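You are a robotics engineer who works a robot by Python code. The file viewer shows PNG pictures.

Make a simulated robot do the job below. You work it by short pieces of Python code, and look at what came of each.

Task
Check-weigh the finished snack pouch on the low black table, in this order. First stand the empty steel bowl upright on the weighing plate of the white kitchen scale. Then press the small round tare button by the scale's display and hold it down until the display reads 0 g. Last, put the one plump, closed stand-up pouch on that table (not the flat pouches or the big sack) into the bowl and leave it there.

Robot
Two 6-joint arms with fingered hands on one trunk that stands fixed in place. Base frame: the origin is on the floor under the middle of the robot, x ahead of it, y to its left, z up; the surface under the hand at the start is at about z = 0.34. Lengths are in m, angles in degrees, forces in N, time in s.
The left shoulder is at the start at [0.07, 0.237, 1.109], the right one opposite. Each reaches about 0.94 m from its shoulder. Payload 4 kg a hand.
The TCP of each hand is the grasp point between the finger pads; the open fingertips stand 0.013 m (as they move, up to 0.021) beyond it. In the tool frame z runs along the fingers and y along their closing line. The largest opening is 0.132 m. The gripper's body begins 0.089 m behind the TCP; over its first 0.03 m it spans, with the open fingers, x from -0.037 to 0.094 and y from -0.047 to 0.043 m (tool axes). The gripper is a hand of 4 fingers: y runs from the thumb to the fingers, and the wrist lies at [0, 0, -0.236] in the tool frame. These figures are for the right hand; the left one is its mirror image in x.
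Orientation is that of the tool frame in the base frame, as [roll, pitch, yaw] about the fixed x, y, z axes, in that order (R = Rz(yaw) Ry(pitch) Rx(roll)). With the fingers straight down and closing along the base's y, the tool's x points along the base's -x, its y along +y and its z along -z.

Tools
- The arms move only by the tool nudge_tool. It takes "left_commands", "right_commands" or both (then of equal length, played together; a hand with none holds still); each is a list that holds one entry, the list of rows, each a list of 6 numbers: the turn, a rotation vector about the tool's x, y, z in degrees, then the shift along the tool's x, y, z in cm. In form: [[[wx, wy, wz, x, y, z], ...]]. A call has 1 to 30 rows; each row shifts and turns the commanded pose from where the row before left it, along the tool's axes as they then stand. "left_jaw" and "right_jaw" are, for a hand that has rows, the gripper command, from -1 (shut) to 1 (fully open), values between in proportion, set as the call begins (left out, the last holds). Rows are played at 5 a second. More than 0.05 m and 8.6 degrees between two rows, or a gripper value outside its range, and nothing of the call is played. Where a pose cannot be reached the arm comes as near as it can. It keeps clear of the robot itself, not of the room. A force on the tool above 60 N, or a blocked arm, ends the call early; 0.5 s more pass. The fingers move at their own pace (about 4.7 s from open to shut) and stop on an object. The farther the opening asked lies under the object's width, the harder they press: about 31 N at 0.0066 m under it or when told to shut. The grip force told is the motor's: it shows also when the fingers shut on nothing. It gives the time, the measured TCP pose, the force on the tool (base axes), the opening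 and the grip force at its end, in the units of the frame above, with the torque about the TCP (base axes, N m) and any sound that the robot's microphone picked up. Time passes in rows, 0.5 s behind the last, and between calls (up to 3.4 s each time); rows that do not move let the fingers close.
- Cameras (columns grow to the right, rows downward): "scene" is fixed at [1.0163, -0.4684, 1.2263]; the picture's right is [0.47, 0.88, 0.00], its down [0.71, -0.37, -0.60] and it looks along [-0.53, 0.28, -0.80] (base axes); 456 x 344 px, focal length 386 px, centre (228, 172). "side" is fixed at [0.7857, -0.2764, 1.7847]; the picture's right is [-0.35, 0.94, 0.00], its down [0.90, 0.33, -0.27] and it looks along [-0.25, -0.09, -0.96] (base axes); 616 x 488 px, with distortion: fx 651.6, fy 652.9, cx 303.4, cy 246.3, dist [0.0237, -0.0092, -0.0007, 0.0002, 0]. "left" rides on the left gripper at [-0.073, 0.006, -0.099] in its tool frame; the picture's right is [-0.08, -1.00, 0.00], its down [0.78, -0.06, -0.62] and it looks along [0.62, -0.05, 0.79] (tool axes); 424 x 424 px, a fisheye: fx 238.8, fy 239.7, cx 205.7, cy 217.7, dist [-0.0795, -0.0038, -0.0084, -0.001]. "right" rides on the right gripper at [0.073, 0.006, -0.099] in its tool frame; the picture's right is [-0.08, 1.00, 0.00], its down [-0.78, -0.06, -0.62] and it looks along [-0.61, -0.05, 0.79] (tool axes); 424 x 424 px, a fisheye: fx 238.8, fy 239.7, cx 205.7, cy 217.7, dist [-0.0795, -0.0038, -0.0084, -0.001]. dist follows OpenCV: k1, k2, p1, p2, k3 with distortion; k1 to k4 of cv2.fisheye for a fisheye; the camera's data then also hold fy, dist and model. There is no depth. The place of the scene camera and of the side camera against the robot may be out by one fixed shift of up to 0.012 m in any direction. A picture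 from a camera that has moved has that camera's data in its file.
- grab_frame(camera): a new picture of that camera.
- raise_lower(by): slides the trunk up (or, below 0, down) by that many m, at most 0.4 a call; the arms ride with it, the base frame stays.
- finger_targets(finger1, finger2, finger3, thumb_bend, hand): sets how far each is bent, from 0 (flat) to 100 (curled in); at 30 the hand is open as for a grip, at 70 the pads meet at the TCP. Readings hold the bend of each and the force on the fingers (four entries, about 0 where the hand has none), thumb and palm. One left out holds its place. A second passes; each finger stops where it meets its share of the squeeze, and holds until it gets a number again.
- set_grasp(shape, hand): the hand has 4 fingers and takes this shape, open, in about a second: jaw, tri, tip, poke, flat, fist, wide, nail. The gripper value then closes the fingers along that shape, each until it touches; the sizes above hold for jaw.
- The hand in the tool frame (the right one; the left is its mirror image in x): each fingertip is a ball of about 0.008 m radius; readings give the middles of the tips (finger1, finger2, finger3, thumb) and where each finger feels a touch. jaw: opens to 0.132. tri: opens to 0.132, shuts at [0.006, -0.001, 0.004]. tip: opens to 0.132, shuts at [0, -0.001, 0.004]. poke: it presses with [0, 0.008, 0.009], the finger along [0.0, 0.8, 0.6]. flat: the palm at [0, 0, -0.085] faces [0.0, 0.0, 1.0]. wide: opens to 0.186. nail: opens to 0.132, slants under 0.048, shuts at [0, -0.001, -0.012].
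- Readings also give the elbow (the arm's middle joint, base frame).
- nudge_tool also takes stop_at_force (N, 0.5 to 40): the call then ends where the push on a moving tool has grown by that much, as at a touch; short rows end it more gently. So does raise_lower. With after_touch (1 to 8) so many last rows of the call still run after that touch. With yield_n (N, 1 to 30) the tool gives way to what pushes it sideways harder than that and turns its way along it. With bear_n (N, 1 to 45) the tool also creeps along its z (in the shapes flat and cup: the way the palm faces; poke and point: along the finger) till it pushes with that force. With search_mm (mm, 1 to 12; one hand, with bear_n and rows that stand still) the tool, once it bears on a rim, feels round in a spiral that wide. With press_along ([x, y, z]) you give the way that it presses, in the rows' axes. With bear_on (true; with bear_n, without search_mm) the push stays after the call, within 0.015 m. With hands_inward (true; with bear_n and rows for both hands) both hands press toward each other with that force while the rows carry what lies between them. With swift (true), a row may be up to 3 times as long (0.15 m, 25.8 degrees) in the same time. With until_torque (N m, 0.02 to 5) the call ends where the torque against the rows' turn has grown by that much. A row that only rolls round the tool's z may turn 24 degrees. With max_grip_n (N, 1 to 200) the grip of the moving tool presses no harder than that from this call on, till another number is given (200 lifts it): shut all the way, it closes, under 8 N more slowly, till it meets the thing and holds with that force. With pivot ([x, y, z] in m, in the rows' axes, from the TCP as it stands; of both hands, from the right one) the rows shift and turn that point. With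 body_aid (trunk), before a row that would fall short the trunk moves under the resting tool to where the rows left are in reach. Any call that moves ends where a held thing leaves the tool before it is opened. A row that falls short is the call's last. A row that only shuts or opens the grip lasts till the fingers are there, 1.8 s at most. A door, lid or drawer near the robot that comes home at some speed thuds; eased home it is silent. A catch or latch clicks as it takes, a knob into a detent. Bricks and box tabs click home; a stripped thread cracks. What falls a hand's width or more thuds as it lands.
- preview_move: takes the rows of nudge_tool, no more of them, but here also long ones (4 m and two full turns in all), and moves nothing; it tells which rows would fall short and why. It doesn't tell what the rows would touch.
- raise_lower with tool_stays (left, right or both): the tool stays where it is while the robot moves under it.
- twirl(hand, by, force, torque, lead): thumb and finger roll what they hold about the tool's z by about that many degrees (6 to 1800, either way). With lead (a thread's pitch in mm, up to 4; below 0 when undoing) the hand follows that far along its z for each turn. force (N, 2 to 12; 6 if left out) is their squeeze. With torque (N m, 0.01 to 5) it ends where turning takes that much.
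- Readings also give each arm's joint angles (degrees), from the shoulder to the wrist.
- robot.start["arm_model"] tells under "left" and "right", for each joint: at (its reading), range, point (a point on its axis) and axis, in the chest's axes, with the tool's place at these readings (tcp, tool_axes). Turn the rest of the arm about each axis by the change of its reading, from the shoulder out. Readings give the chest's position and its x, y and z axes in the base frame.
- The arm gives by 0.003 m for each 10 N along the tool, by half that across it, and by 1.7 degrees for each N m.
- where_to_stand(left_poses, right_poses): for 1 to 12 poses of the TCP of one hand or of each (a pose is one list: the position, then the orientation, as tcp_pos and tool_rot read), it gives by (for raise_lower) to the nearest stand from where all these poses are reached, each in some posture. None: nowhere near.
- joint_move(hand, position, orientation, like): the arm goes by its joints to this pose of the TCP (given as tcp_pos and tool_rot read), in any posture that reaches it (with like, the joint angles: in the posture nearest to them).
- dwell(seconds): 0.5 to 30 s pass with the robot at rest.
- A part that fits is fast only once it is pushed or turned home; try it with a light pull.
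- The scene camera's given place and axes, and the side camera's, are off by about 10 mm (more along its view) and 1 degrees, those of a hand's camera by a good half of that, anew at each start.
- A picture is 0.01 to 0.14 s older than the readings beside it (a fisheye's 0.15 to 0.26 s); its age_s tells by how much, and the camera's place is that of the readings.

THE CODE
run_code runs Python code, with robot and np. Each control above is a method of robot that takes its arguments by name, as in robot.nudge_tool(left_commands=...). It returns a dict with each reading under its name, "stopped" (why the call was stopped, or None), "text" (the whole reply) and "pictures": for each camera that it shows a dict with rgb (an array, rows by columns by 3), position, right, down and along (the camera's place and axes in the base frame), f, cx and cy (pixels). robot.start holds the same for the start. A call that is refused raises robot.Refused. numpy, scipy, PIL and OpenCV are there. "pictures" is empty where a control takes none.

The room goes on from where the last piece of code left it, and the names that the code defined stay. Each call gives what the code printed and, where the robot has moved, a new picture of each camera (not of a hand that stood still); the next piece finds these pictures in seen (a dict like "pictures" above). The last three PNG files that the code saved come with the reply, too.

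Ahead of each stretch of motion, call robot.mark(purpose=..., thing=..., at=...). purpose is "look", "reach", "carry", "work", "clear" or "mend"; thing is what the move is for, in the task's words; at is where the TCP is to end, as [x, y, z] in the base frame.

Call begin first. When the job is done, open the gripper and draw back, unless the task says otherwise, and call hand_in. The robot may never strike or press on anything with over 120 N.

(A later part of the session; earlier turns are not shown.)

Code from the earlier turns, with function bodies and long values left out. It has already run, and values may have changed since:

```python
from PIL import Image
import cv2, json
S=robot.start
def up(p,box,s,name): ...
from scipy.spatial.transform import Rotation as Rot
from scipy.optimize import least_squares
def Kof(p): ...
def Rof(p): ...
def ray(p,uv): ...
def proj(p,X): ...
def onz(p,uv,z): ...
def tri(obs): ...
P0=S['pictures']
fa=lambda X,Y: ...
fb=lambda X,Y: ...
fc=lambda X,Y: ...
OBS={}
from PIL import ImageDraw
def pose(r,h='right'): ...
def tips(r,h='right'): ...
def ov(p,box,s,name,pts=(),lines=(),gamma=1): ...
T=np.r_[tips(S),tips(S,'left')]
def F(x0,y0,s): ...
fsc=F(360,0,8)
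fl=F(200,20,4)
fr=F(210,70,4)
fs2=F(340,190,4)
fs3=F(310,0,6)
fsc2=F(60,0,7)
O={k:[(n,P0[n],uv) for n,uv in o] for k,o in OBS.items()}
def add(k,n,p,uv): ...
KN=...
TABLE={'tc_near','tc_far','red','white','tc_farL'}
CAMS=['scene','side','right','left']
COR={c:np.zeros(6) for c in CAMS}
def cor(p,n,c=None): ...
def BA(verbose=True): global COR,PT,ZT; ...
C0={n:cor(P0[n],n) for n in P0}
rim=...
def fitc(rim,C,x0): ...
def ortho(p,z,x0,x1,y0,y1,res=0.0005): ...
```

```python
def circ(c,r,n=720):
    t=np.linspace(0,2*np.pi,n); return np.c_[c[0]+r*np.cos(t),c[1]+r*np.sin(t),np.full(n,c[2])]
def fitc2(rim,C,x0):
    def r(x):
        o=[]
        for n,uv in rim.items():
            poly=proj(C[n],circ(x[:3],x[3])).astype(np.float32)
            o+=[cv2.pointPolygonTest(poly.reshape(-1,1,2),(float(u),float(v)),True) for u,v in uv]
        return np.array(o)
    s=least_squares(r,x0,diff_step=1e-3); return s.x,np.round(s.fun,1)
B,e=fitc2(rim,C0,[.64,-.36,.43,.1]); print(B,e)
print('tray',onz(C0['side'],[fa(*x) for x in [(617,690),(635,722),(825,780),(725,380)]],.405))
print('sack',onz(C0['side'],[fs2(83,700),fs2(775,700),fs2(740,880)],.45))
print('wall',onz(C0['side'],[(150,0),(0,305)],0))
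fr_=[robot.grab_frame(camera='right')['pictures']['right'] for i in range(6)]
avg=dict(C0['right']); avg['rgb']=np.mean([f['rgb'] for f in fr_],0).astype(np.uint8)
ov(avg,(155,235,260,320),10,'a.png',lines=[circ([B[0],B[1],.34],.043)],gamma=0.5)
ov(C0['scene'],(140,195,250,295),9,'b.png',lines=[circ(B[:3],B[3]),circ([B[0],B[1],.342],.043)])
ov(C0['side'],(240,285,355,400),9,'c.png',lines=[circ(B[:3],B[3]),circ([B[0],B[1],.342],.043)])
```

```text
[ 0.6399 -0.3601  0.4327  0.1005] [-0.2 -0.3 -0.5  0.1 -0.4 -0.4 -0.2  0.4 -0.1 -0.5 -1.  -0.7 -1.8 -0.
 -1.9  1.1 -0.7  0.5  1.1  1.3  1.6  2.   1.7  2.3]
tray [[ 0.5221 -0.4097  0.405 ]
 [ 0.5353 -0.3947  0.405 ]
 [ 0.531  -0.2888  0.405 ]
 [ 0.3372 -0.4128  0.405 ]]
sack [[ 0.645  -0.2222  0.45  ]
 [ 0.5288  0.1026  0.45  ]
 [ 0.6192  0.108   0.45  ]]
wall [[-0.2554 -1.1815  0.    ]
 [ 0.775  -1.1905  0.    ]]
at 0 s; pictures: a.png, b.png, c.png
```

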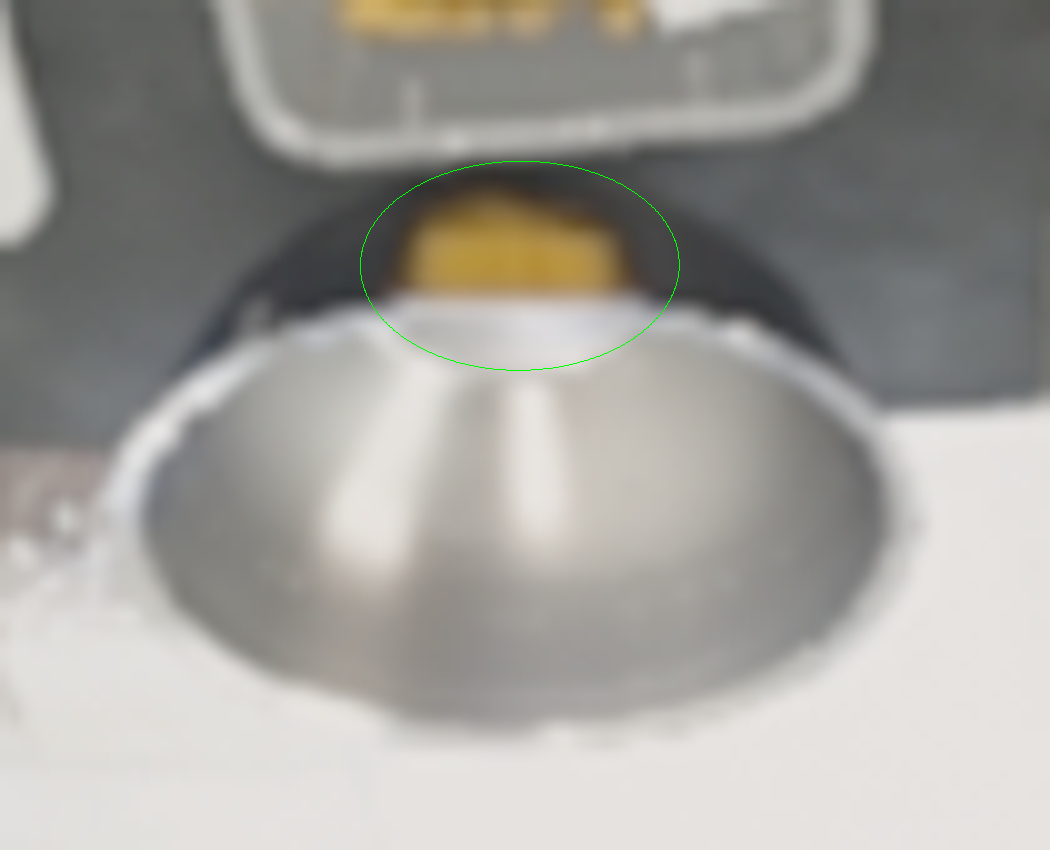

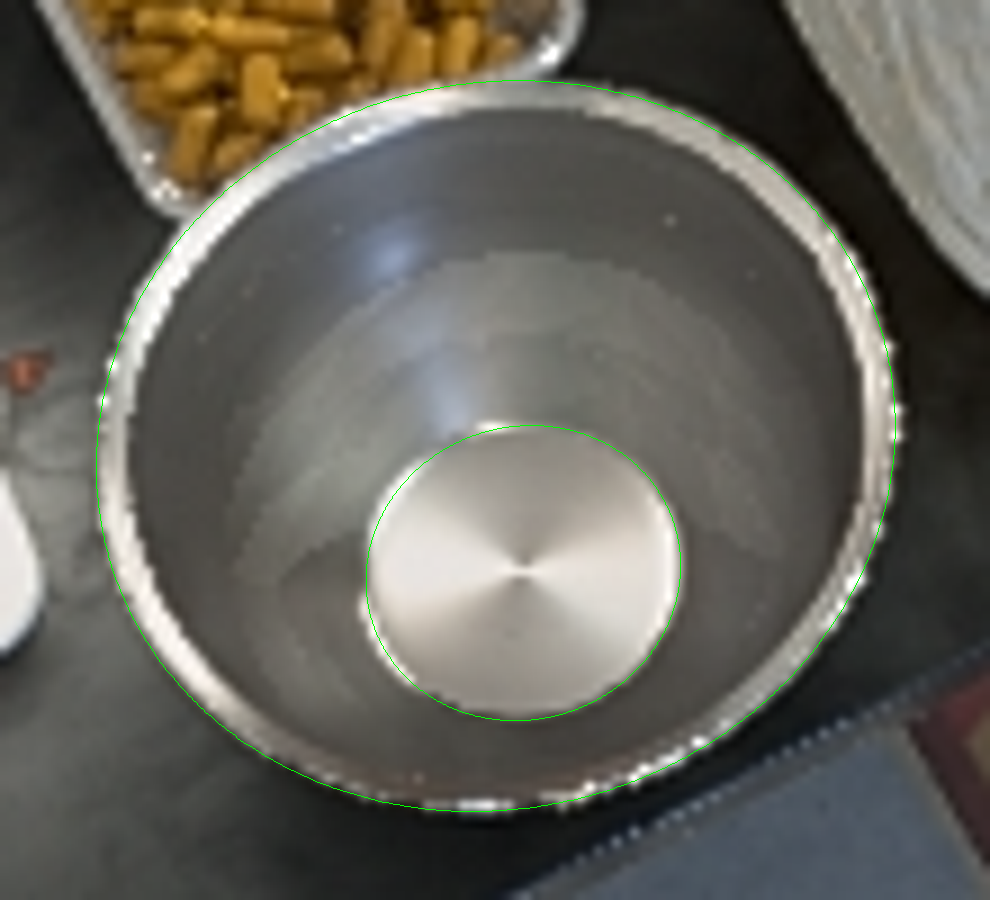

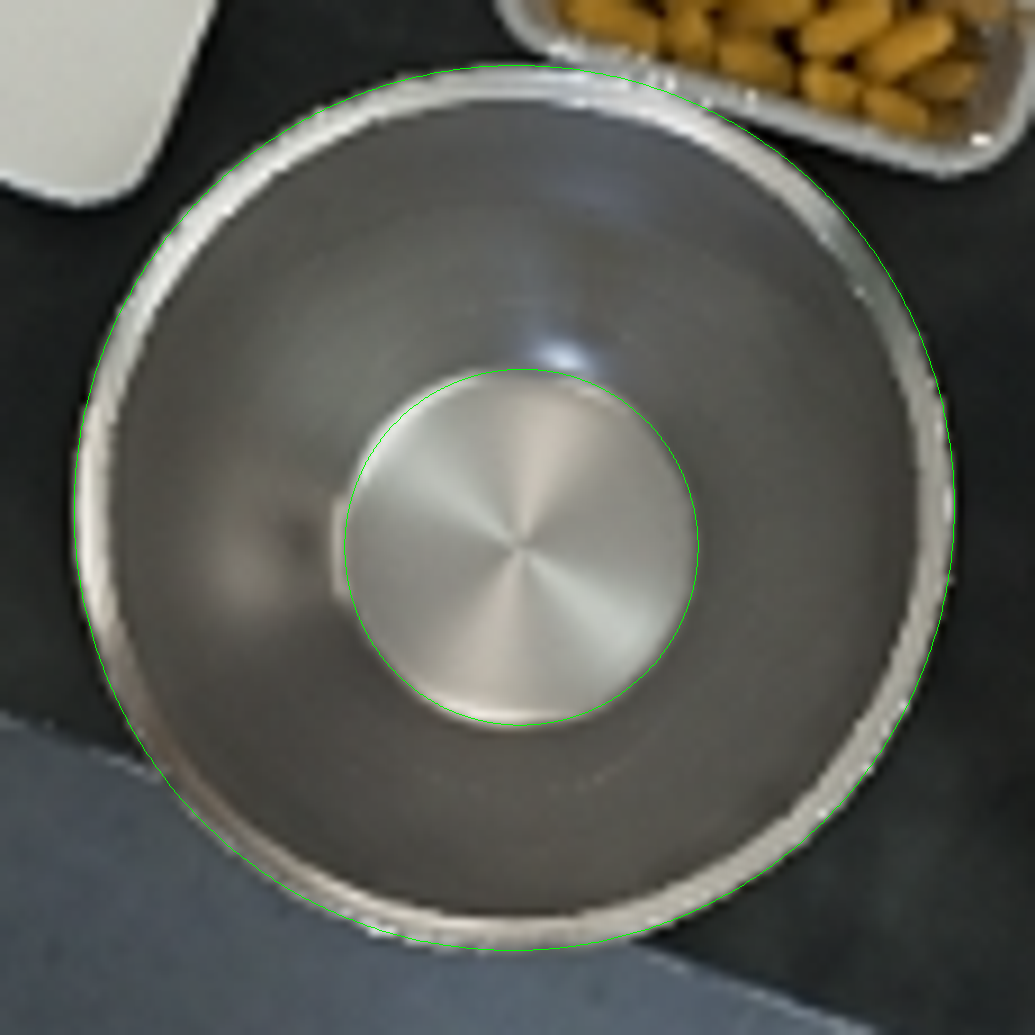

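```python
f_=F(155,235,10)
sil=[f_(*x) for x in [(175,365),(200,322),(232,280),(300,218),(370,183),(660,185),(710,210),(780,265),(820,315),(852,364)]]
for z in np.arange(.34,.435,.01):
    print(round(z,3),np.round(np.linalg.norm(onz(avg,sil,z)[:,:2]-B[:2],axis=1),3))
def Rtool(psi,tilt=0,side=0):
    # psi: azimuth of tool y; tilt>0: fingers lean toward +tool y (wrist to the thumb side)
    y=np.array([np.cos(np.radians(psi)),np.sin(np.radians(psi)),0]); z=np.array([0,0,-1.]); R=np.c_[np.cross(y,z),y,z]
    return R@Rot.from_rotvec([-np.radians(tilt),0,0]).as_matrix()@Rot.from_rotvec([0,np.radians(side),0]).as_matrix()
def eul(R): return Rot.from_matrix(R).as_euler('xyz',degrees=True)
AM=S['arm_model']['right']
def fk(q):
    R=np.eye(3);t=np.zeros(3);pts=[]
    for i in range(7):
        a=np.array(AM['axis'][i]);p=np.array(AM['point'][i]); pts.append(R@p+t)
        Ri=Rot.from_rotvec(a*np.radians(q[i]-AM['at'][i])).as_matrix()
        t=t+R@(p-Ri@p);R=R@Ri
    return R@np.array(AM['tcp'])+t,R@np.array(AM['tool_axes']).T,np.array(pts)
def ik(p,R,chest,q0):
    idx=[0,1,3,4,5,6];rg=np.array(AM['range'])[idx]
    def r(x):
        q=np.zeros(7);q[idx]=x;a,b,_=fk(q);return np.r_[(a+chest-p)*100,Rot.from_matrix(b@R.T).as_rotvec()*20]
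    s=least_squares(r,np.clip(np.array(q0)[idx],rg[:,0]+.01,rg[:,1]-.01),bounds=(rg[:,0],rg[:,1]));q=np.zeros(7);q[idx]=s.x
    return np.round(q,1),round(np.linalg.norm(s.fun),2)
Rg=Rtool(55,20); print(Rg)
u=np.array([np.cos(np.radians(55)),np.sin(np.radians(55)),0])
G=np.array([B[0],B[1],.412])-u*.088; Pl=np.array([.525,-.558,.432])-u*.088
poses=[(G,Rg),(Pl,Rg),(np.array([.405,-.616,.37]),Rtool(55)),(np.array([.305,-.518,.50]),Rtool(-6)),(np.array([.305,-.518,.65]),Rtool(-6)),(np.array([.525,-.558,.65]),Rtool(-6)),(np.array([.525,-.558,.52]),Rtool(-6))]
for dz in (0,-.05,-.1,-.15):
    print(dz)
    for p,R in poses: print('  ',*ik(p,R,np.array(S['chest position'])+[0,0,dz],S['right_joint angles']))
print(robot.where_to_stand(right_poses=[list(p)+list(eul(R)) for p,R in poses])['text'])
```

```text
0.34 [0.107 0.092 0.079 0.062 0.052 0.05  0.055 0.07  0.086 0.104]
0.35 [0.1   0.088 0.077 0.065 0.059 0.057 0.06  0.07  0.082 0.097]
0.36 [0.095 0.085 0.077 0.07  0.067 0.065 0.066 0.071 0.079 0.092]
0.37 [0.092 0.084 0.079 0.076 0.076 0.074 0.073 0.074 0.079 0.088]
0.38 [0.09  0.085 0.083 0.084 0.085 0.083 0.081 0.079 0.08  0.086]
0.39 [0.089 0.087 0.088 0.092 0.094 0.092 0.09  0.085 0.083 0.086]
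0.4 [0.091 0.091 0.094 0.1   0.104 0.102 0.099 0.092 0.088 0.087]
0.41 [0.094 0.097 0.101 0.109 0.114 0.112 0.108 0.1   0.094 0.09 ]
0.42 [0.098 0.103 0.109 0.118 0.124 0.122 0.118 0.108 0.101 0.095]
0.43 [0.104 0.111 0.117 0.128 0.134 0.132 0.128 0.117 0.108 0.101]
[[-0.8192  0.539   0.1962]
 [ 0.5736  0.7698  0.2802]
 [ 0.      0.342  -0.9397]]
0
   [ 39.1  21.1   0.   10.2  45.3 -50.5 -96.4] 1.2
   [  31.3   37.9    0.    10.2   61.5  -56.5 -114. ] 2.54
   [ 27.4  32.1   0.   10.2  38.6 -47.5 -98.9] 0.76
   [-26.2  50.7   0.   94.3  49.2 -66.6   9.6] 0.0
   [-40.9  90.    0.  110.7  73.8 -58.3  32. ] 3.05
   [ 20.2  41.4   0.   73.3  38.7 -97.4  -5. ] 0.0
   [ 23.3  32.6   0.   51.2  30.2 -79.8 -14.1] 0.0
-0.05
   [ 29.6  23.5   0.   34.7  43.5 -64.6 -84.4] 0.0
   [  34.8   40.5    0.    10.2   59.8  -64.6 -113.2] 0.43
   [ 12.3  36.5   0.   40.6  40.8 -62.8 -85.5] 0.0
   [-33.   63.1   0.  102.4  56.9 -63.2  18.4] 0.0
   [-32.6  90.    0.  112.5  77.4 -70.8  31.7] 5.03
   [  21.5   44.6    0.    78.3   42.1 -103.    -2.4] 0.0
   [ 20.8  35.9   0.   61.7  33.3 -87.3 -10.2] 0.0
-0.1
   [ 23.8  26.2   0.   51.8  44.  -73.3 -75.9] 0.0
   [ 19.4  45.4   0.   38.4  65.9 -73.3 -97.3] 0.0
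   [  4.8  41.5   0.   56.6  44.6 -70.1 -77.8] 0.0
   [-48.9  90.    0.  108.5  70.2 -45.4  32.9] 0.52
   [-24.2  90.    0.  114.1  81.  -82.2  31.7] 6.51
   [  24.    47.4    0.    82.    45.1 -108.4   -0.2] 0.0
   [ 20.   39.4   0.   69.5  36.7 -93.8  -6.8] 0.0
-0.15
   [ 21.4  28.9   0.   62.9  45.5 -80.  -69.8] 0.0
   [ 12.9  50.7   0.   51.8  70.9 -76.9 -88.8] 0.0
   [ -0.3  47.3   0.   67.7  49.5 -74.9 -71.8] 0.0
   [-40.9  90.    0.  110.7  73.8 -58.3  32. ] 3.05
   [-15.4  90.    0.  115.2  84.8 -92.5  31.9] 7.55
   [  27.8   49.4    0.    84.3   47.4 -114.     1.3] 0.0
   [ 20.5  42.7   0.   75.5  40.1 -99.6  -3.9] 0.0
by: None
at 0 s; pictures: scene, side
```

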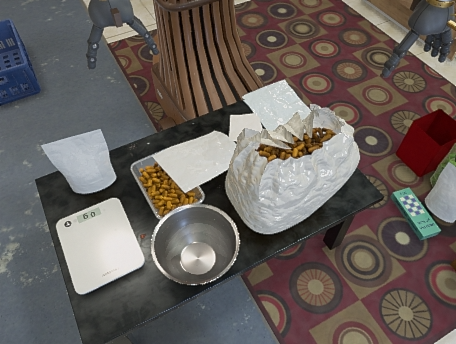

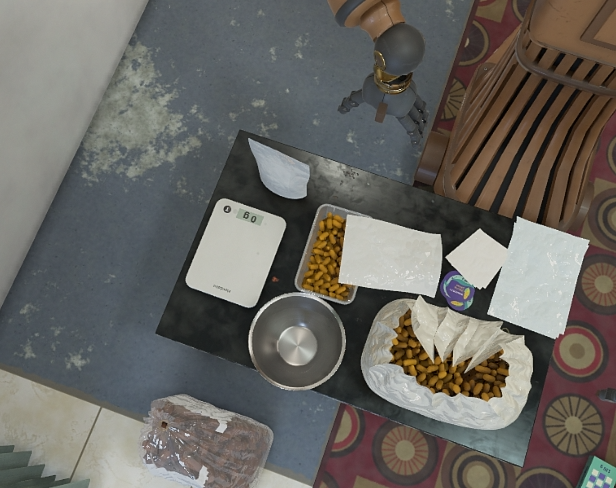

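```python
from scipy.spatial.transform import Slerp
from scipy.special import comb
last=S
def bez(P,t):
    P=np.array(P,float);n=len(P)-1
    return sum(comb(n,i)*np.outer((1-t)**(n-i)*t**i,P[i]) for i in range(n+1))
def ease(n,a=0.25):
    t=(np.arange(n)+.5)/n; v=np.minimum(1,np.minimum(t,1-t)/a) if a else np.ones(n); s=np.cumsum(v); return s/s[-1]
def path(p0,R0,ctrl,R1,n,a=0.25,rs=(0,1)):
    tt=np.linspace(0,1,400);c=bez([p0]+list(ctrl),tt);L=np.r_[0,np.cumsum(np.linalg.norm(np.diff(c,axis=0),axis=1))]
    s=ease(n,a);P=bez([p0]+list(ctrl),np.interp(s*L[-1],L,tt))
    Rs=Slerp([0,1],Rot.from_matrix([R0,R1]))(np.clip((s-rs[0])/(rs[1]-rs[0]),0,1)).as_matrix()
    return list(zip(P,Rs))
def rows(p,R,wps):
    o=[]
    for q,Q in wps:
        o.append([float(x) for x in np.r_[np.degrees(Rot.from_matrix(R.T@Q).as_rotvec()),100*R.T@(q-p)]]);p,R=q,Q
    return o
def show(r):
    global last; last=r
    print('stopped:',r['stopped'])
    print('\n'.join(l for l in r['text'].splitlines() if not l.startswith(('left_','chest axes'))))
def go(ctrl,R1,n,a=.25,rs=(0,1),extra=0,**kw):
    p,R=pose(last); rw=rows(p,R,path(p,R,ctrl,R if R1 is None else R1,n,a,rs))+[[0.]*6]*extra
    r=robot.nudge_tool(right_commands=[rw],**kw); show(r); return r
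def prev(ctrl,R1,n,a=.25,rs=(0,1)):
    p,R=pose(last); rw=rows(p,R,path(p,R,ctrl,R if R1 is None else R1,n,a,rs))
    t=robot.preview_move(right_commands=[rw])['text']; print(t); return t
jaw=lambda w:-1+2*w/0.132
G=np.array([B[0],B[1],.410])-u*.090
pre=G-Rg[:,2]*.065
robot.mark(purpose='reach',thing='empty steel bowl',at=[float(x) for x in G])
show(robot.raise_lower(by=-0.1))
ctrl=[[.45,-.33,.57],pre-Rg[:,2]*.09,pre]
prev(ctrl,Rg,14)
```

```text
stopped: None
time: 1.8
right_tcp_pos: [0.2287, -0.3363, 0.565]
right_tool_rot: [180.0, -0.2, -179.9]
right_wrist_force: [-1.1, 0.2, 0.6]
right_moment: [0.01, -0.04, 0.01]
right_width: 0.132
right_gripper_force: 0.0
right_shape: jaw
right_bend: [30.0, 30.0, 30.0, 30.0]
right_finger forces: [0.0, 0.1, 0.0, 0.0, 0.0, 0.0]
right_fingertips: [[0.0233, 0.0737, 0.0049], [0.0007, 0.0743, 0.0051], [-0.0222, 0.0738, 0.0051], [0.0003, -0.0747, 0.0043]]
right_joint angles: [-45.2, 69.8, 0.0, 142.6, 43.0, -76.3, -40.0]
right_elbow: [0.0032, -0.5711, 0.8995]
trunk travel left (down, up): [-0.491, 0.449]
chest position: [0.0, -0.0007, 1.0131]
every row is in reach
right fingertips at the last pose, as now bent (base frame): [[0.599, -0.38, 0.49], [0.617, -0.393, 0.49], [0.636, -0.406, 0.49], [0.537, -0.508, 0.44]]
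at 2 s; pictures: scene, right, left, side
```

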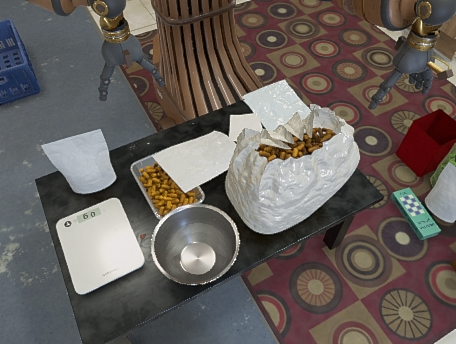

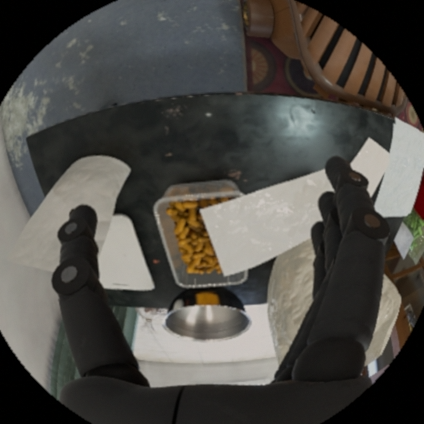

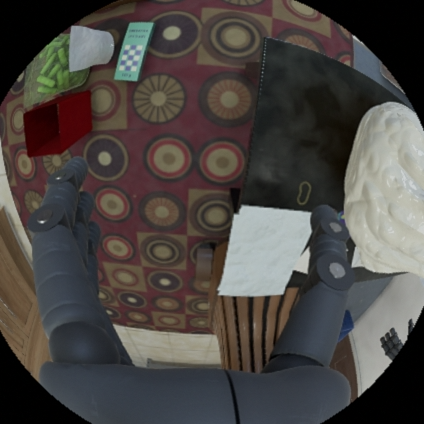

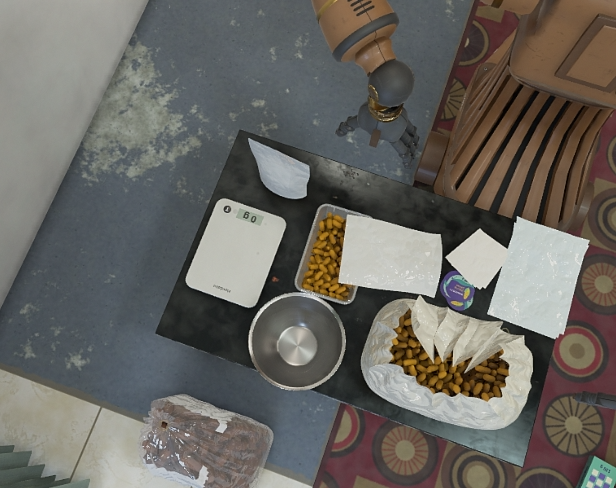

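```python
P1=dict(seen); r1=last
r=go(ctrl,Rg,14,rs=(.1,.97),right_jaw=jaw(.05))
```

```text
stopped: None
time: 4.8
right_tcp_pos: [0.5767, -0.4509, 0.4692]
right_tool_rot: [160.0, 0.1, 145.2]
right_wrist_force: [-0.1, 0.0, -0.1]
right_moment: [0.02, 0.01, 0.01]
right_width: 0.0503
right_gripper_force: 0.0
right_shape: jaw
right_bend: [55.0, 55.0, 55.0, 55.0]
right_finger forces: [0.0, 0.1, 0.0, 0.1, 0.1, 0.1]
right_fingertips: [[0.0226, 0.0322, 0.0047], [-0.0005, 0.0316, 0.0052], [-0.0226, 0.0323, 0.0053], [0.0002, -0.0349, 0.0034]]
right_joint angles: [19.9, 31.4, 0.0, 63.7, 48.2, -80.0, -70.7]
right_elbow: [0.2, -0.4232, 0.7331]
right joints allow a turn about the tool's z of: [240.0, -100.0]
trunk travel left (down, up): [-0.491, 0.449]
chest position: [0.0018, -0.0, 1.0138]
at 5 s; pictures: scene, right, side
```

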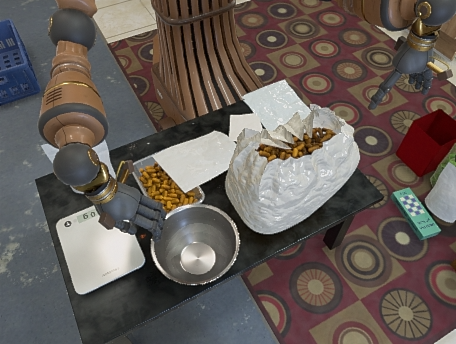

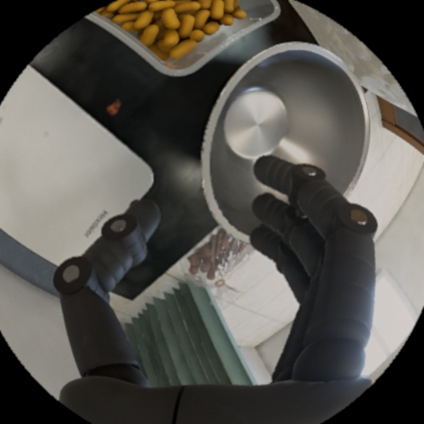

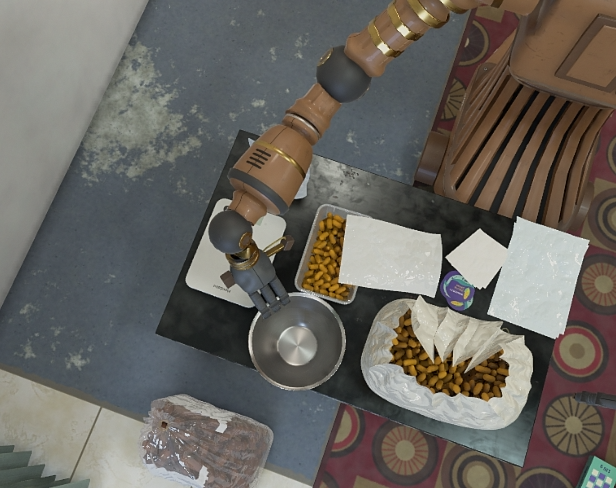

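```python
P2={n:robot.grab_frame(camera=n)['pictures'][n] for n in('right','scene','side')}; r2=last
c=cor(P2['right'],'right')
ov(c,(0,0,424,320),2.6,'a.png',pts=np.r_[tips(last),[PT['red'],PT['logo'],PT['bowlc'],PT['tc_far'],G]],lines=[circ(B[:3],B[3]),circ([B[0],B[1],.342],.043)])
ov(cor(P2['scene'],'scene'),(80,160,200,260),8,'b.png',pts=tips(last))
ov(cor(P2['side'],'side'),(200,220,320,330),8,'c.png',pts=tips(last))
```

```text
at 5 s; pictures: a.png, b.png, c.png
```

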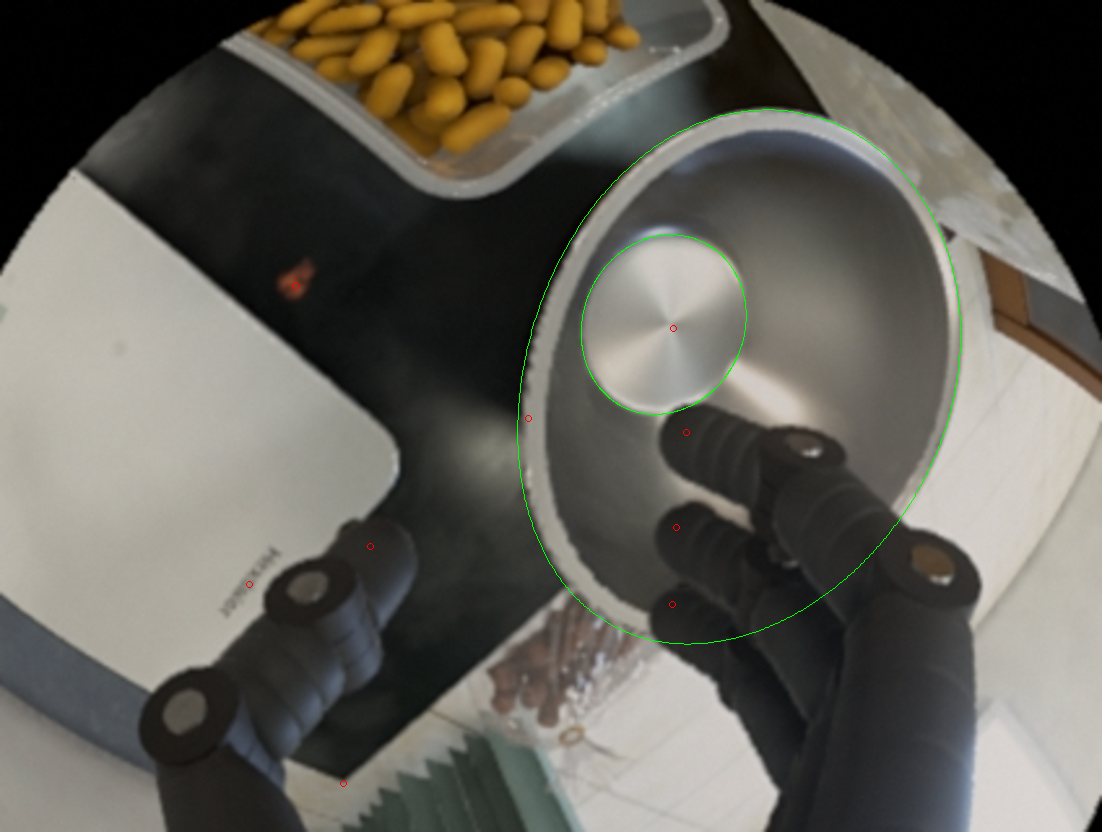

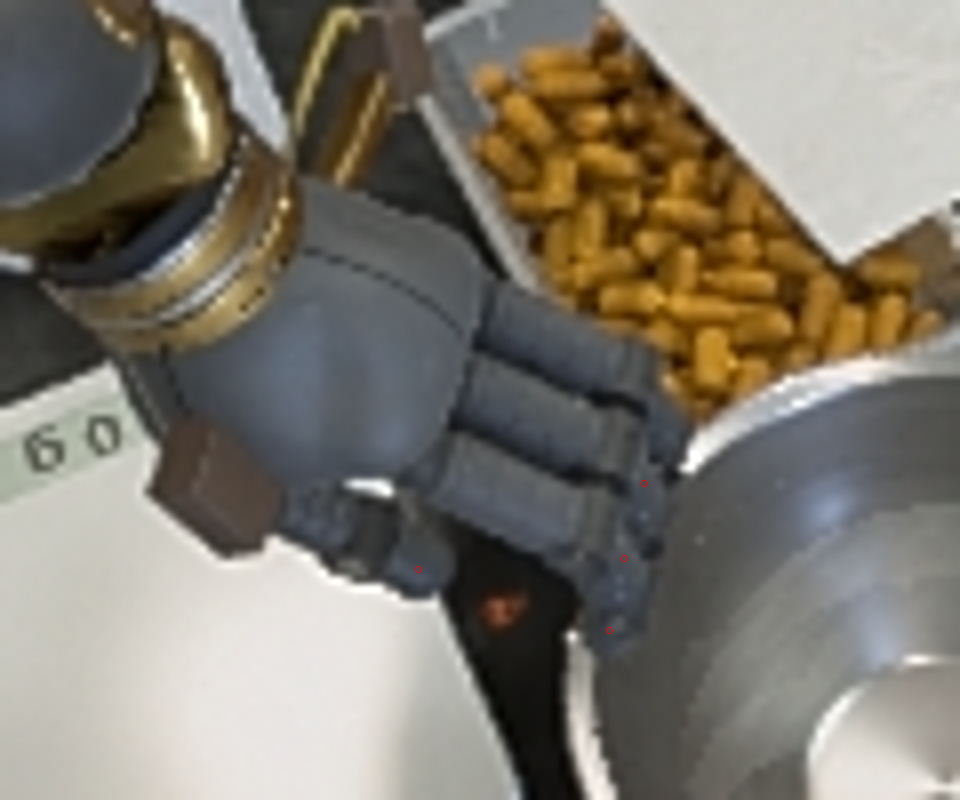

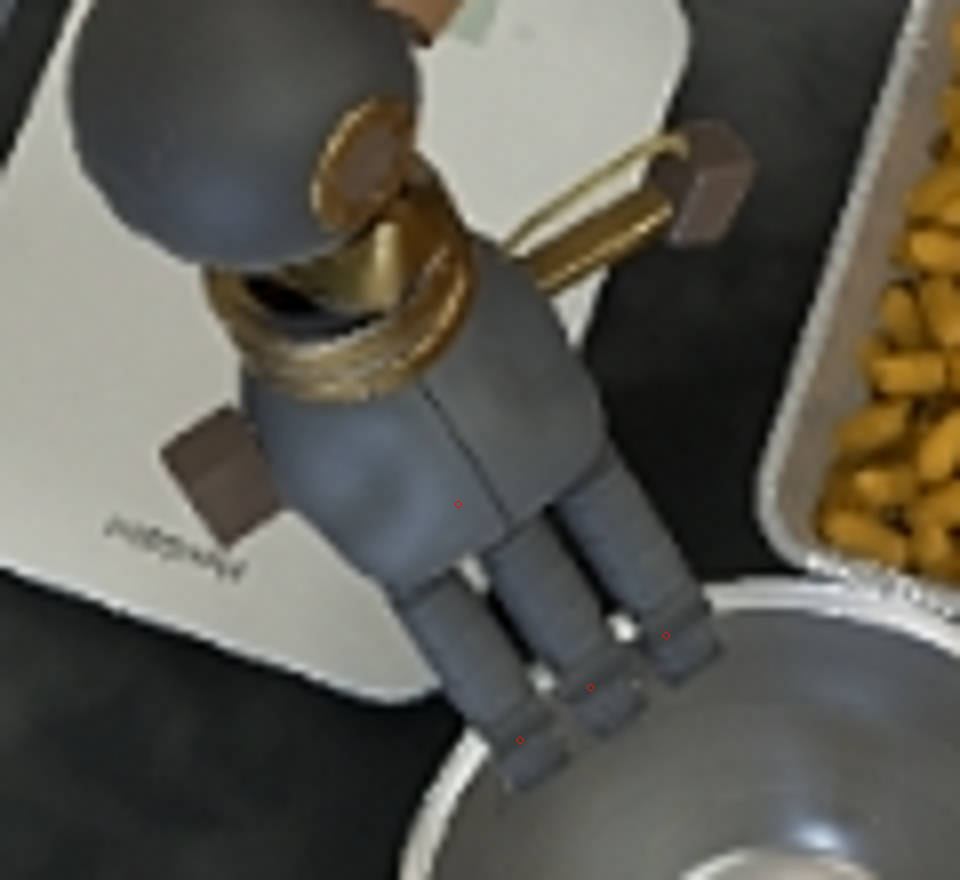

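```python
r=go([G],Rg,5)
if r['stopped'] is None:
    show(robot.nudge_tool(right_commands=[[[0.]*6]*9],right_jaw=-1))
```

```text
stopped: None
time: 6.6
right_tcp_pos: [0.5906, -0.4337, 0.4107]
right_tool_rot: [160.1, 0.0, 144.8]
right_wrist_force: [-0.2, -0.3, -0.5]
right_moment: [-0.02, 0.0, -0.01]
right_width: 0.0508
right_gripper_force: 0.0
right_shape: jaw
right_bend: [55.0, 55.0, 55.0, 55.0]
right_finger forces: [0.1, 0.0, 0.1, 0.0, 0.0, 0.0]
right_fingertips: [[0.0226, 0.0322, 0.0047], [-0.0005, 0.0316, 0.0052], [-0.0226, 0.0323, 0.0053], [0.0002, -0.0349, 0.0034]]
right_joint angles: [24.3, 25.9, 0.0, 50.1, 43.9, -72.3, -76.6]
right_elbow: [0.2313, -0.3927, 0.7284]
right joints allow a turn about the tool's z of: [240.0, -90.0]
trunk travel left (down, up): [-0.491, 0.449]
chest position: [0.0016, -0.0001, 1.0138]
stopped: None
time: 10.8
right_tcp_pos: [0.5884, -0.4342, 0.4099]
right_tool_rot: [159.7, 0.0, 144.8]
right_wrist_force: [0.7, 0.0, 0.5]
right_mean force: [0.23, 0.25, 0.35]
right_moment: [0.13, -0.09, -0.03]
right_width: 0.0123
right_gripper_force: 31.1
right_shape: jaw
right_bend: [68.0, 70.0, 68.0, 66.0]
right_finger forces: [9.2, 9.6, 8.8, 0.0, 26.2, 0.0]
right_fingertips: [[0.0235, 0.0119, 0.004], [-0.0002, 0.0077, 0.0038], [-0.023, 0.0114, 0.004], [-0.0005, -0.015, 0.0029]]
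right_touch: [[0.0235, 0.0075, 0.0034], [0.0002, 0.0032, 0.0033], [-0.0248, 0.0056, 0.0044], [0.0, -0.0103, -0.0017]]
right_joint angles: [24.5, 26.0, 0.0, 49.6, 44.3, -72.1, -77.0]
right_elbow: [0.2316, -0.3917, 0.7268]
right joints allow a turn about the tool's z of: [240.0, -90.0]
trunk travel left (down, up): [-0.491, 0.449]
chest position: [0.0016, -0.0, 1.0138]
at 11 s; pictures: scene, right, side
```

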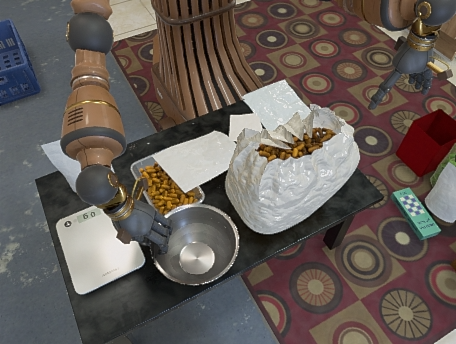

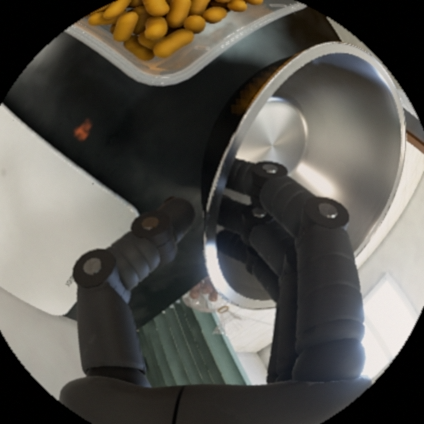

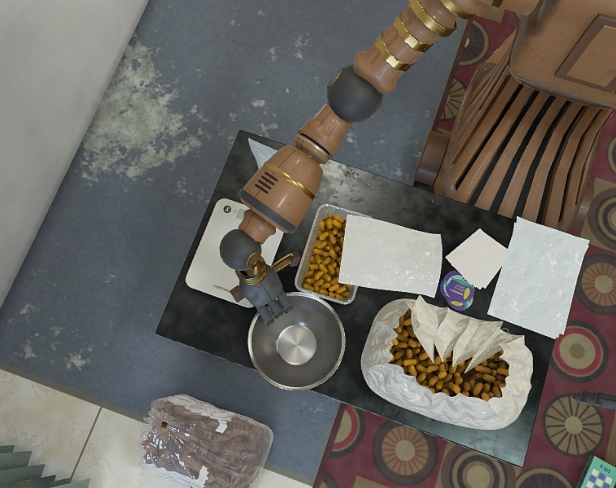

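```python
P3=dict(seen); r3=last
robot.mark(purpose='carry',thing='empty steel bowl',at=[float(x) for x in Pl])
p,R=pose(last)
r=go([p+[0,0,.05],p+[-.005,-.02,.08]],Rg,7,a=.3)
```

```text
stopped: None
time: 12.7
right_tcp_pos: [0.5832, -0.4535, 0.4891]
right_tool_rot: [160.4, 0.0, 144.9]
right_wrist_force: [-1.2, -1.3, -1.4]
right_moment: [-0.11, 0.09, -0.03]
right_width: 0.0094
right_gripper_force: 30.6
right_shape: jaw
right_bend: [69.0, 71.0, 70.0, 68.0]
right_finger forces: [10.4, 8.2, 9.4, 0.1, 27.8, 0.0]
right_fingertips: [[0.0226, 0.01, 0.0046], [-0.0005, 0.0052, 0.0038], [-0.0231, 0.0101, 0.004], [0.0002, -0.0084, 0.0002]]
right_touch: [[0.0235, 0.0059, 0.0009], [0.0002, 0.002, 0.0009], [-0.0252, 0.0062, 0.0011], [-0.0001, -0.0027, 0.0022]]
right_joint angles: [20.9, 32.1, 0.0, 65.4, 48.1, -82.3, -68.9]
right_elbow: [0.208, -0.4269, 0.7378]
right joints allow a turn about the tool's z of: [240.0, -100.0]
trunk travel left (down, up): [-0.491, 0.449]
chest position: [0.0018, -0.0002, 1.0137]
at 13 s; pictures: scene, right, side
```

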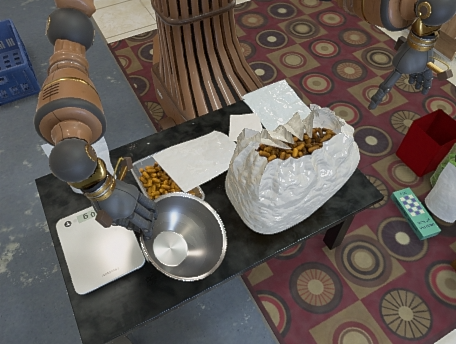

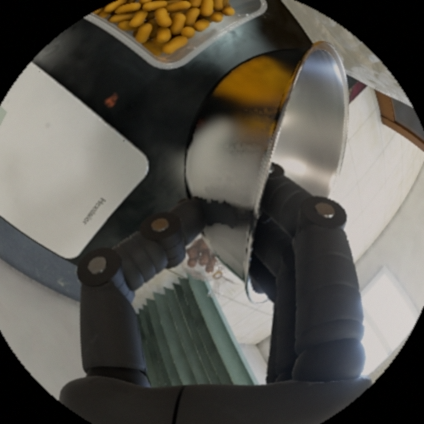

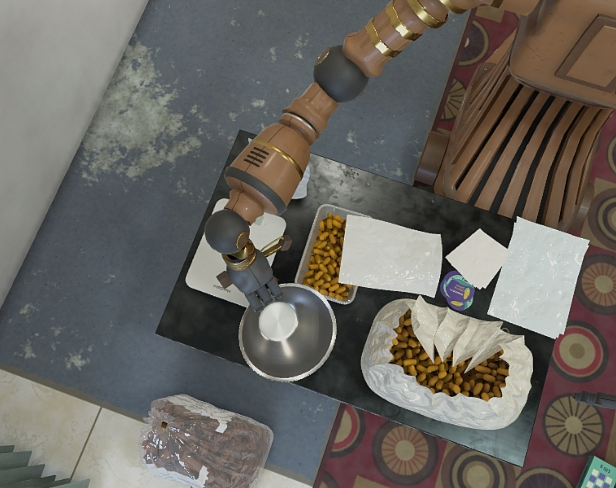

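```python
P4={n:robot.grab_frame(camera=n)['pictures'][n] for n in('right','scene','side')}; r4=last
C4={n:cor(P4[n],n) for n in P4}
ov(C4['right'],(170,30,370,310),4,'a.png')
ov(C4['scene'],(130,180,240,290),9,'b.png')
ov(C4['side'],(230,275,345,390),9,'c.png')
```

```text
at 13 s; pictures: a.png, b.png, c.png
```

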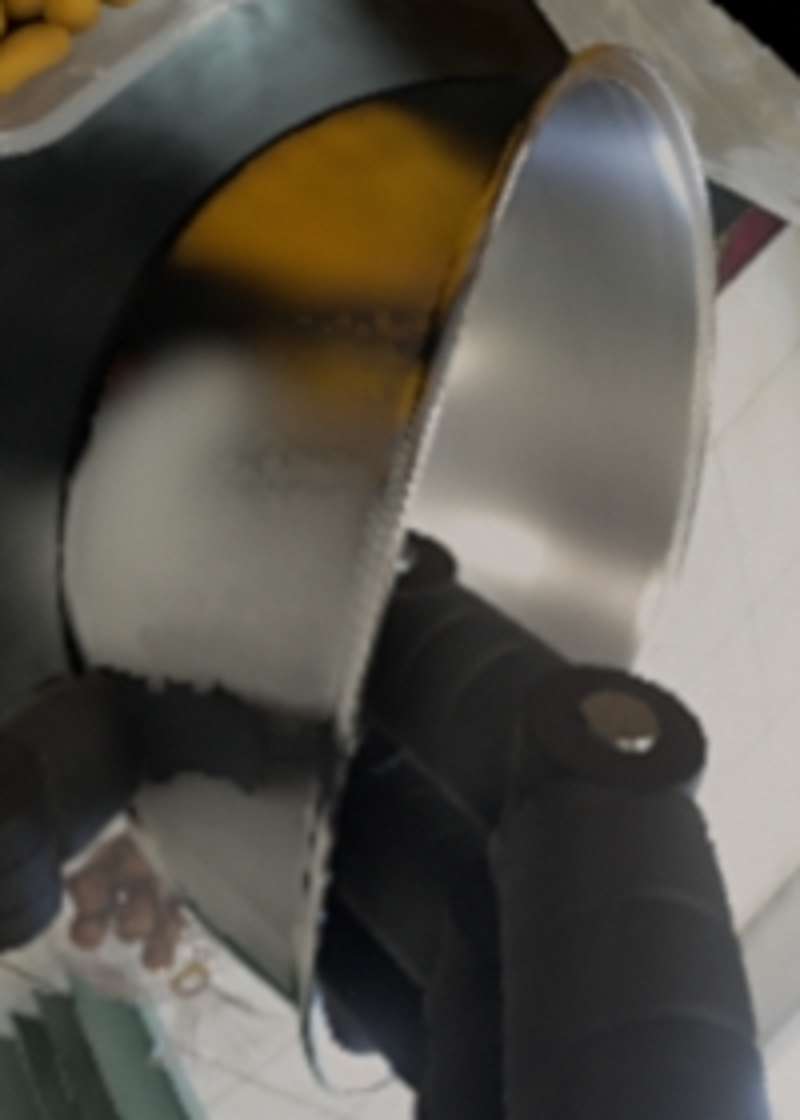

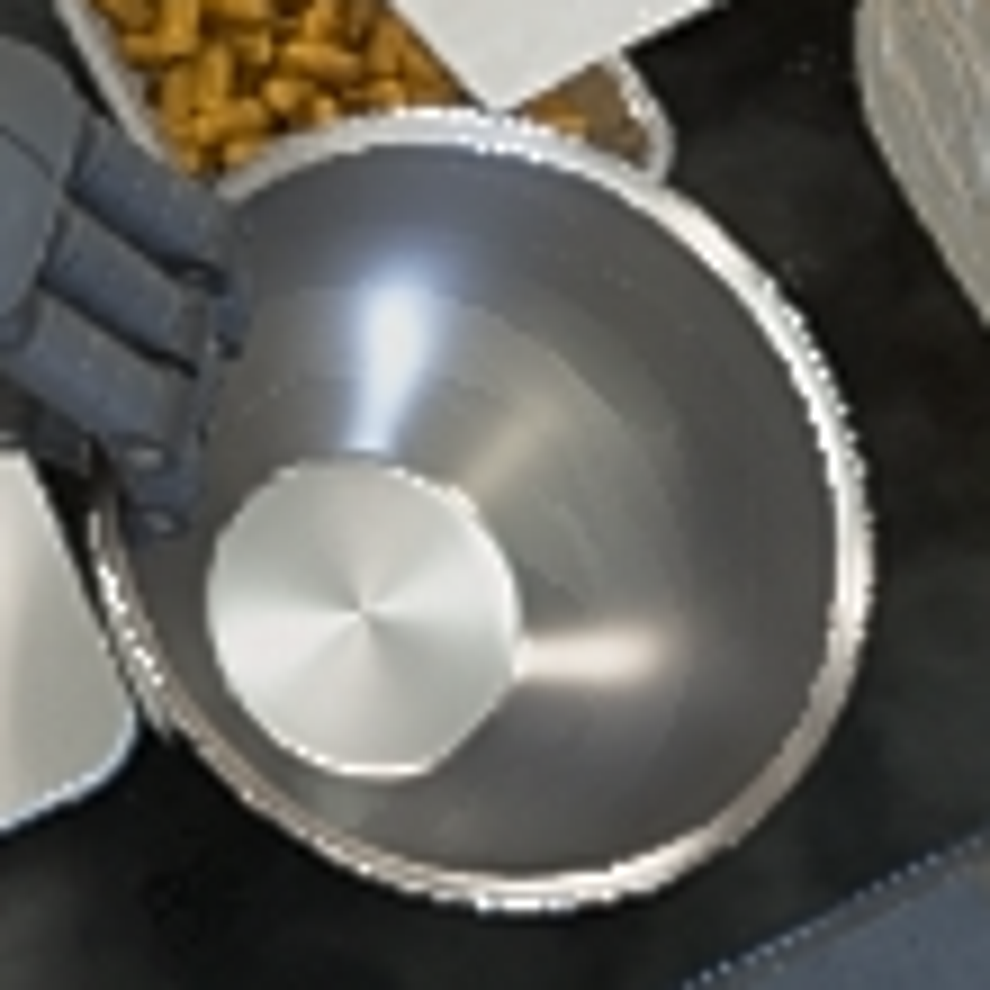

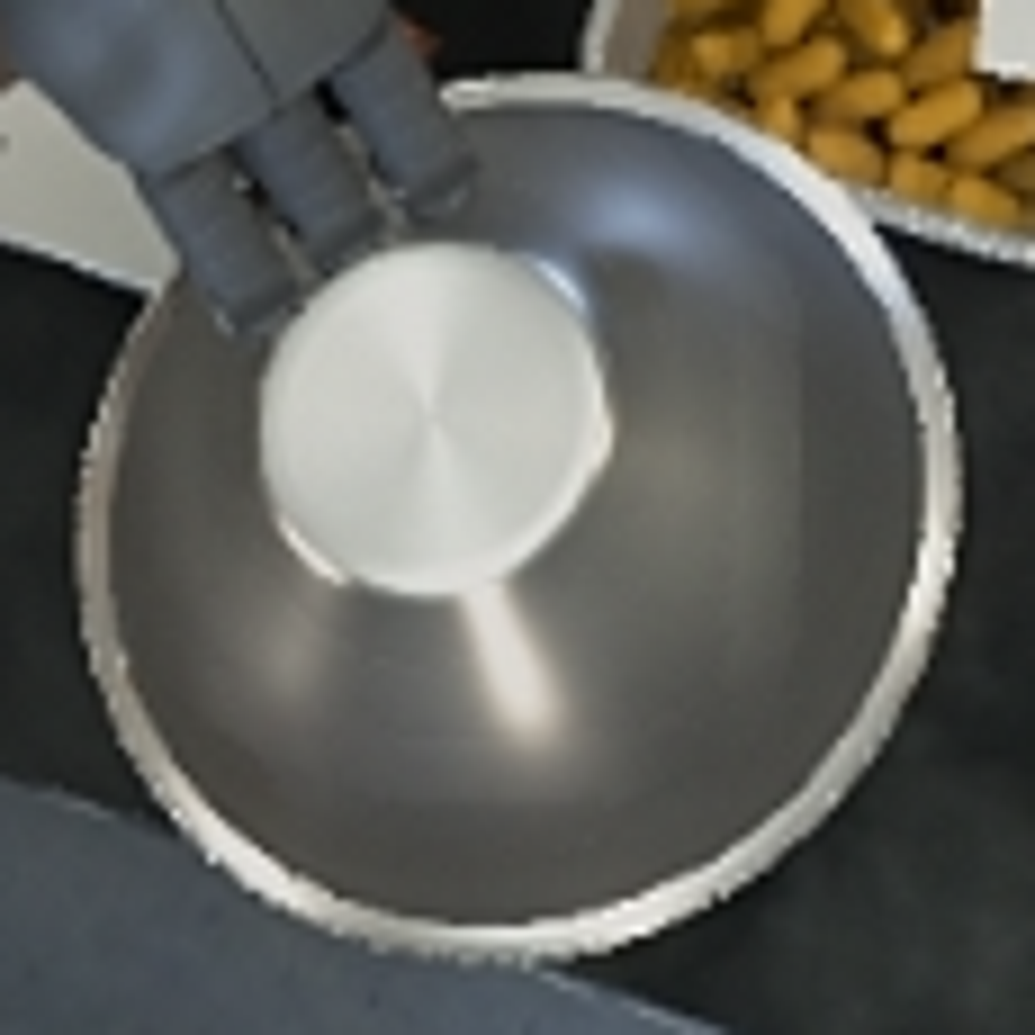

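```python
def circ3(c,n,r,N=360):
    a=np.cross(n,[1,0,0]);a/=np.linalg.norm(a);b=np.cross(n,a);t=np.linspace(0,2*np.pi,N)
    return c+r*(np.outer(np.cos(t),a)+np.outer(np.sin(t),b))
def fitbowl(C,rim,cen,x0):
    def r(x):
        n=np.r_[x[3:5],1];n=n/np.linalg.norm(n);o=[]
        for k,uv in rim.items():
            poly=proj(C[k],circ3(x[:3]+n*.0925,n,.1005)).astype(np.float32)
            o+=[cv2.pointPolygonTest(poly.reshape(-1,1,2),(float(a),float(b)),True)*(.4 if k=='right' else 1) for a,b in uv]
        for k,uv in cen.items(): o+=list(2*(proj(C[k],x[:3]+n*.002)-uv))
        return np.array(o)
    s=least_squares(lambda y:r(y-1),np.array(x0)+1,diff_step=3e-4);x=s.x-1;n=np.r_[x[3:5],1];n/=np.linalg.norm(n);return x[:3],n,np.round(s.fun,1)
A_,B_,C_=F(170,30,4),F(130,180,9),F(230,275,9)
bc,bn,e=fitbowl(C4,{'right':[A_(*x) for x in[(610,43),(690,125),(717,290),(700,500),(350,1095),(480,240),(385,520)]],
'scene':[B_(*x) for x in[(430,106),(700,205),(850,430),(874,570),(770,820),(530,912),(250,820),(92,560)]],
'side':[C_(*x) for x in[(540,72),(830,170),(964,490),(850,780),(500,963),(200,850),(76,530),(125,340)]]},{'scene':B_(364,617),'side':C_(432,418)},[.61,-.41,.4,.2,.3])
print(bc,bn,np.degrees(np.arccos(bn[2])),np.degrees(np.arctan2(bn[1],bn[0])),e)
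p,R=pose(last); bc_t=R.T@(bc-p); bn_t=R.T@bn
chest=np.array(last['chest position'])
# pouch as a point cloud, hand as capsules
pc=(PT['p1']+PT['p2'])/2; pw=PT['p2']-PT['p1']; pw[2]=0; pw/=np.linalg.norm(pw); pn=np.cross(pw,[0,0,1]); print(pc,pw,pn)
POUCH=np.array([[pc[0],pc[1],z]+pw*a*.07+pn*s*min(.033,(.548-z)*.35)*np.sqrt(1-a*a) for z in np.linspace(.34,.546,22) for a in np.linspace(-1,1,21) for s in(-1,1)])
def segd(P,a,b):
    t=np.clip((P-a)@(b-a)/((b-a)@(b-a)),0,1);return np.linalg.norm(P-a-np.outer(t,b-a),axis=1).min()
def boxd(P,p,R,lo,hi):
    L=(P-p)@R;return np.linalg.norm(np.maximum(0,np.maximum(lo-L,L-hi)),axis=1).min()
def clear(P,p,R,q=None,chest=None):
    o=dict(hand=boxd(P,p,R,np.array([-.04,-.06,-.15]),np.array([.04,.06,-.02])),cam=boxd(P,p,R,np.array([.03,-.012,-.135]),np.array([.1,.025,-.088])),blk=boxd(P,p,R,np.array([-.06,-.02,-.135]),np.array([0,.02,-.088])),wrist=segd(P,p-R[:,2]*.15,p-R[:,2]*.236)-.045)
    if q is not None:
        J=fk(q)[2]+chest;o['fore']=segd(P,J[3],J[5])-.06
    return {k:round(v,3) for k,v in o.items()}
for psi in(55,45,35):
  for tl in (30,35,40,43):
    Rp=Rtool(psi,tl);n=Rp@bn_t;tp=np.array([.525,-.558,.36])-Rp@bc_t
    q,e=ik(tp,Rp,chest,last['right_joint angles'])
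    print(psi,tl,round(np.degrees(np.arccos(n[2])),1),tp,q,e,clear(POUCH,tp,Rp,q,chest))
```

```text
[ 0.6122 -0.4139  0.4014] [0.2734 0.3794 0.8839] 27.880959796638756 54.21540126349965 [-0.2 -0.5 -0.3 -0.4  0.4  0.4 -0.3 -0.5 -0.6 -0.1 -0.5 -0.7 -0.2 -1.1
 -0.1 -0.1 -1.2 -0.7  0.3 -0.1  0.1  0.5  0.4  0.5 -1.1  0.4  0.4]
[ 0.3057 -0.5186  0.545 ] [0.1105 0.9939 0.    ] [ 0.9939 -0.1105  0.    ]
55 30 17.5 [ 0.4874 -0.61    0.4374] [  22.1   44.9    0.    31.7   75.7  -74.3 -105.1] 0.0 {'hand': 0.117, 'cam': 0.068, 'blk': 0.164, 'wrist': 0.125, 'fore': 0.098}
55 35 12.5 [ 0.4837 -0.6153  0.4315] [  34.1   44.     0.    10.2   75.8  -74.7 -119.9] 0.23 {'hand': 0.117, 'cam': 0.064, 'blk': 0.161, 'wrist': 0.123, 'fore': 0.101}
55 40 7.5 [ 0.4803 -0.6202  0.4251] [  31.5   44.5    0.    10.2   82.3  -74.7 -122.8] 1.37 {'hand': 0.117, 'cam': 0.062, 'blk': 0.16, 'wrist': 0.124, 'fore': 0.089}
55 43 4.5 [ 0.4784 -0.6229  0.421 ] [  30.    44.7    0.    10.2   85.9  -74.7 -124.3] 2.09 {'hand': 0.117, 'cam': 0.061, 'blk': 0.16, 'wrist': 0.125, 'fore': 0.083}
45 30 17.5 [ 0.479  -0.6027  0.4374] [  8.6  47.5   0.   48.2  82.7 -66.5 -88.4] 0.0 {'hand': 0.093, 'cam': 0.054, 'blk': 0.142, 'wrist': 0.101, 'fore': 0.083}
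45 35 12.5 [ 0.4744 -0.6072  0.4315] [ 10.5  47.1   0.   41.   89.4 -67.  -97.1] 0.0 {'hand': 0.092, 'cam': 0.044, 'blk': 0.138, 'wrist': 0.096, 'fore': 0.075}
45 40 7.5 [ 0.4702 -0.6115  0.4251] [  15.3   46.     0.    29.9   94.3  -69.4 -107.4] 0.0 {'hand': 0.091, 'cam': 0.039, 'blk': 0.134, 'wrist': 0.093, 'fore': 0.068}
45 43 4.5 [ 0.4678 -0.6138  0.421 ] [  24.2   44.8    0.    14.7   94.   -72.5 -117.7] 0.0 {'hand': 0.091, 'cam': 0.037, 'blk': 0.133, 'wrist': 0.093, 'fore': 0.067}
35 30 17.5 [ 0.4719 -0.594   0.4374] [ -1.1  49.7   0.   59.7  84.8 -57.5 -73. ] 0.0 {'hand': 0.066, 'cam': 0.047, 'blk': 0.118, 'wrist': 0.079, 'fore': 0.072}
35 35 12.5 [ 0.4666 -0.5977  0.4315] [ -1.8  49.5   0.   55.6  93.8 -55.8 -81.7] 0.0 {'hand': 0.064, 'cam': 0.032, 'blk': 0.112, 'wrist': 0.068, 'fore': 0.061}
35 40 7.5 [ 0.4617 -0.6011  0.4251] [ -1.   48.6   0.   50.  102.2 -56.1 -91.2] 0.0 {'hand': 0.061, 'cam': 0.019, 'blk': 0.107, 'wrist': 0.061, 'fore': 0.052}
35 43 4.5 [ 0.459 -0.603  0.421] [  0.2  47.8   0.   45.7 106.8 -57.3 -97.2] 0.0 {'hand': 0.06, 'cam': 0.012, 'blk': 0.105, 'wrist': 0.06, 'fore': 0.048}
at 13 s; pictures: none, as the robot has not moved
```

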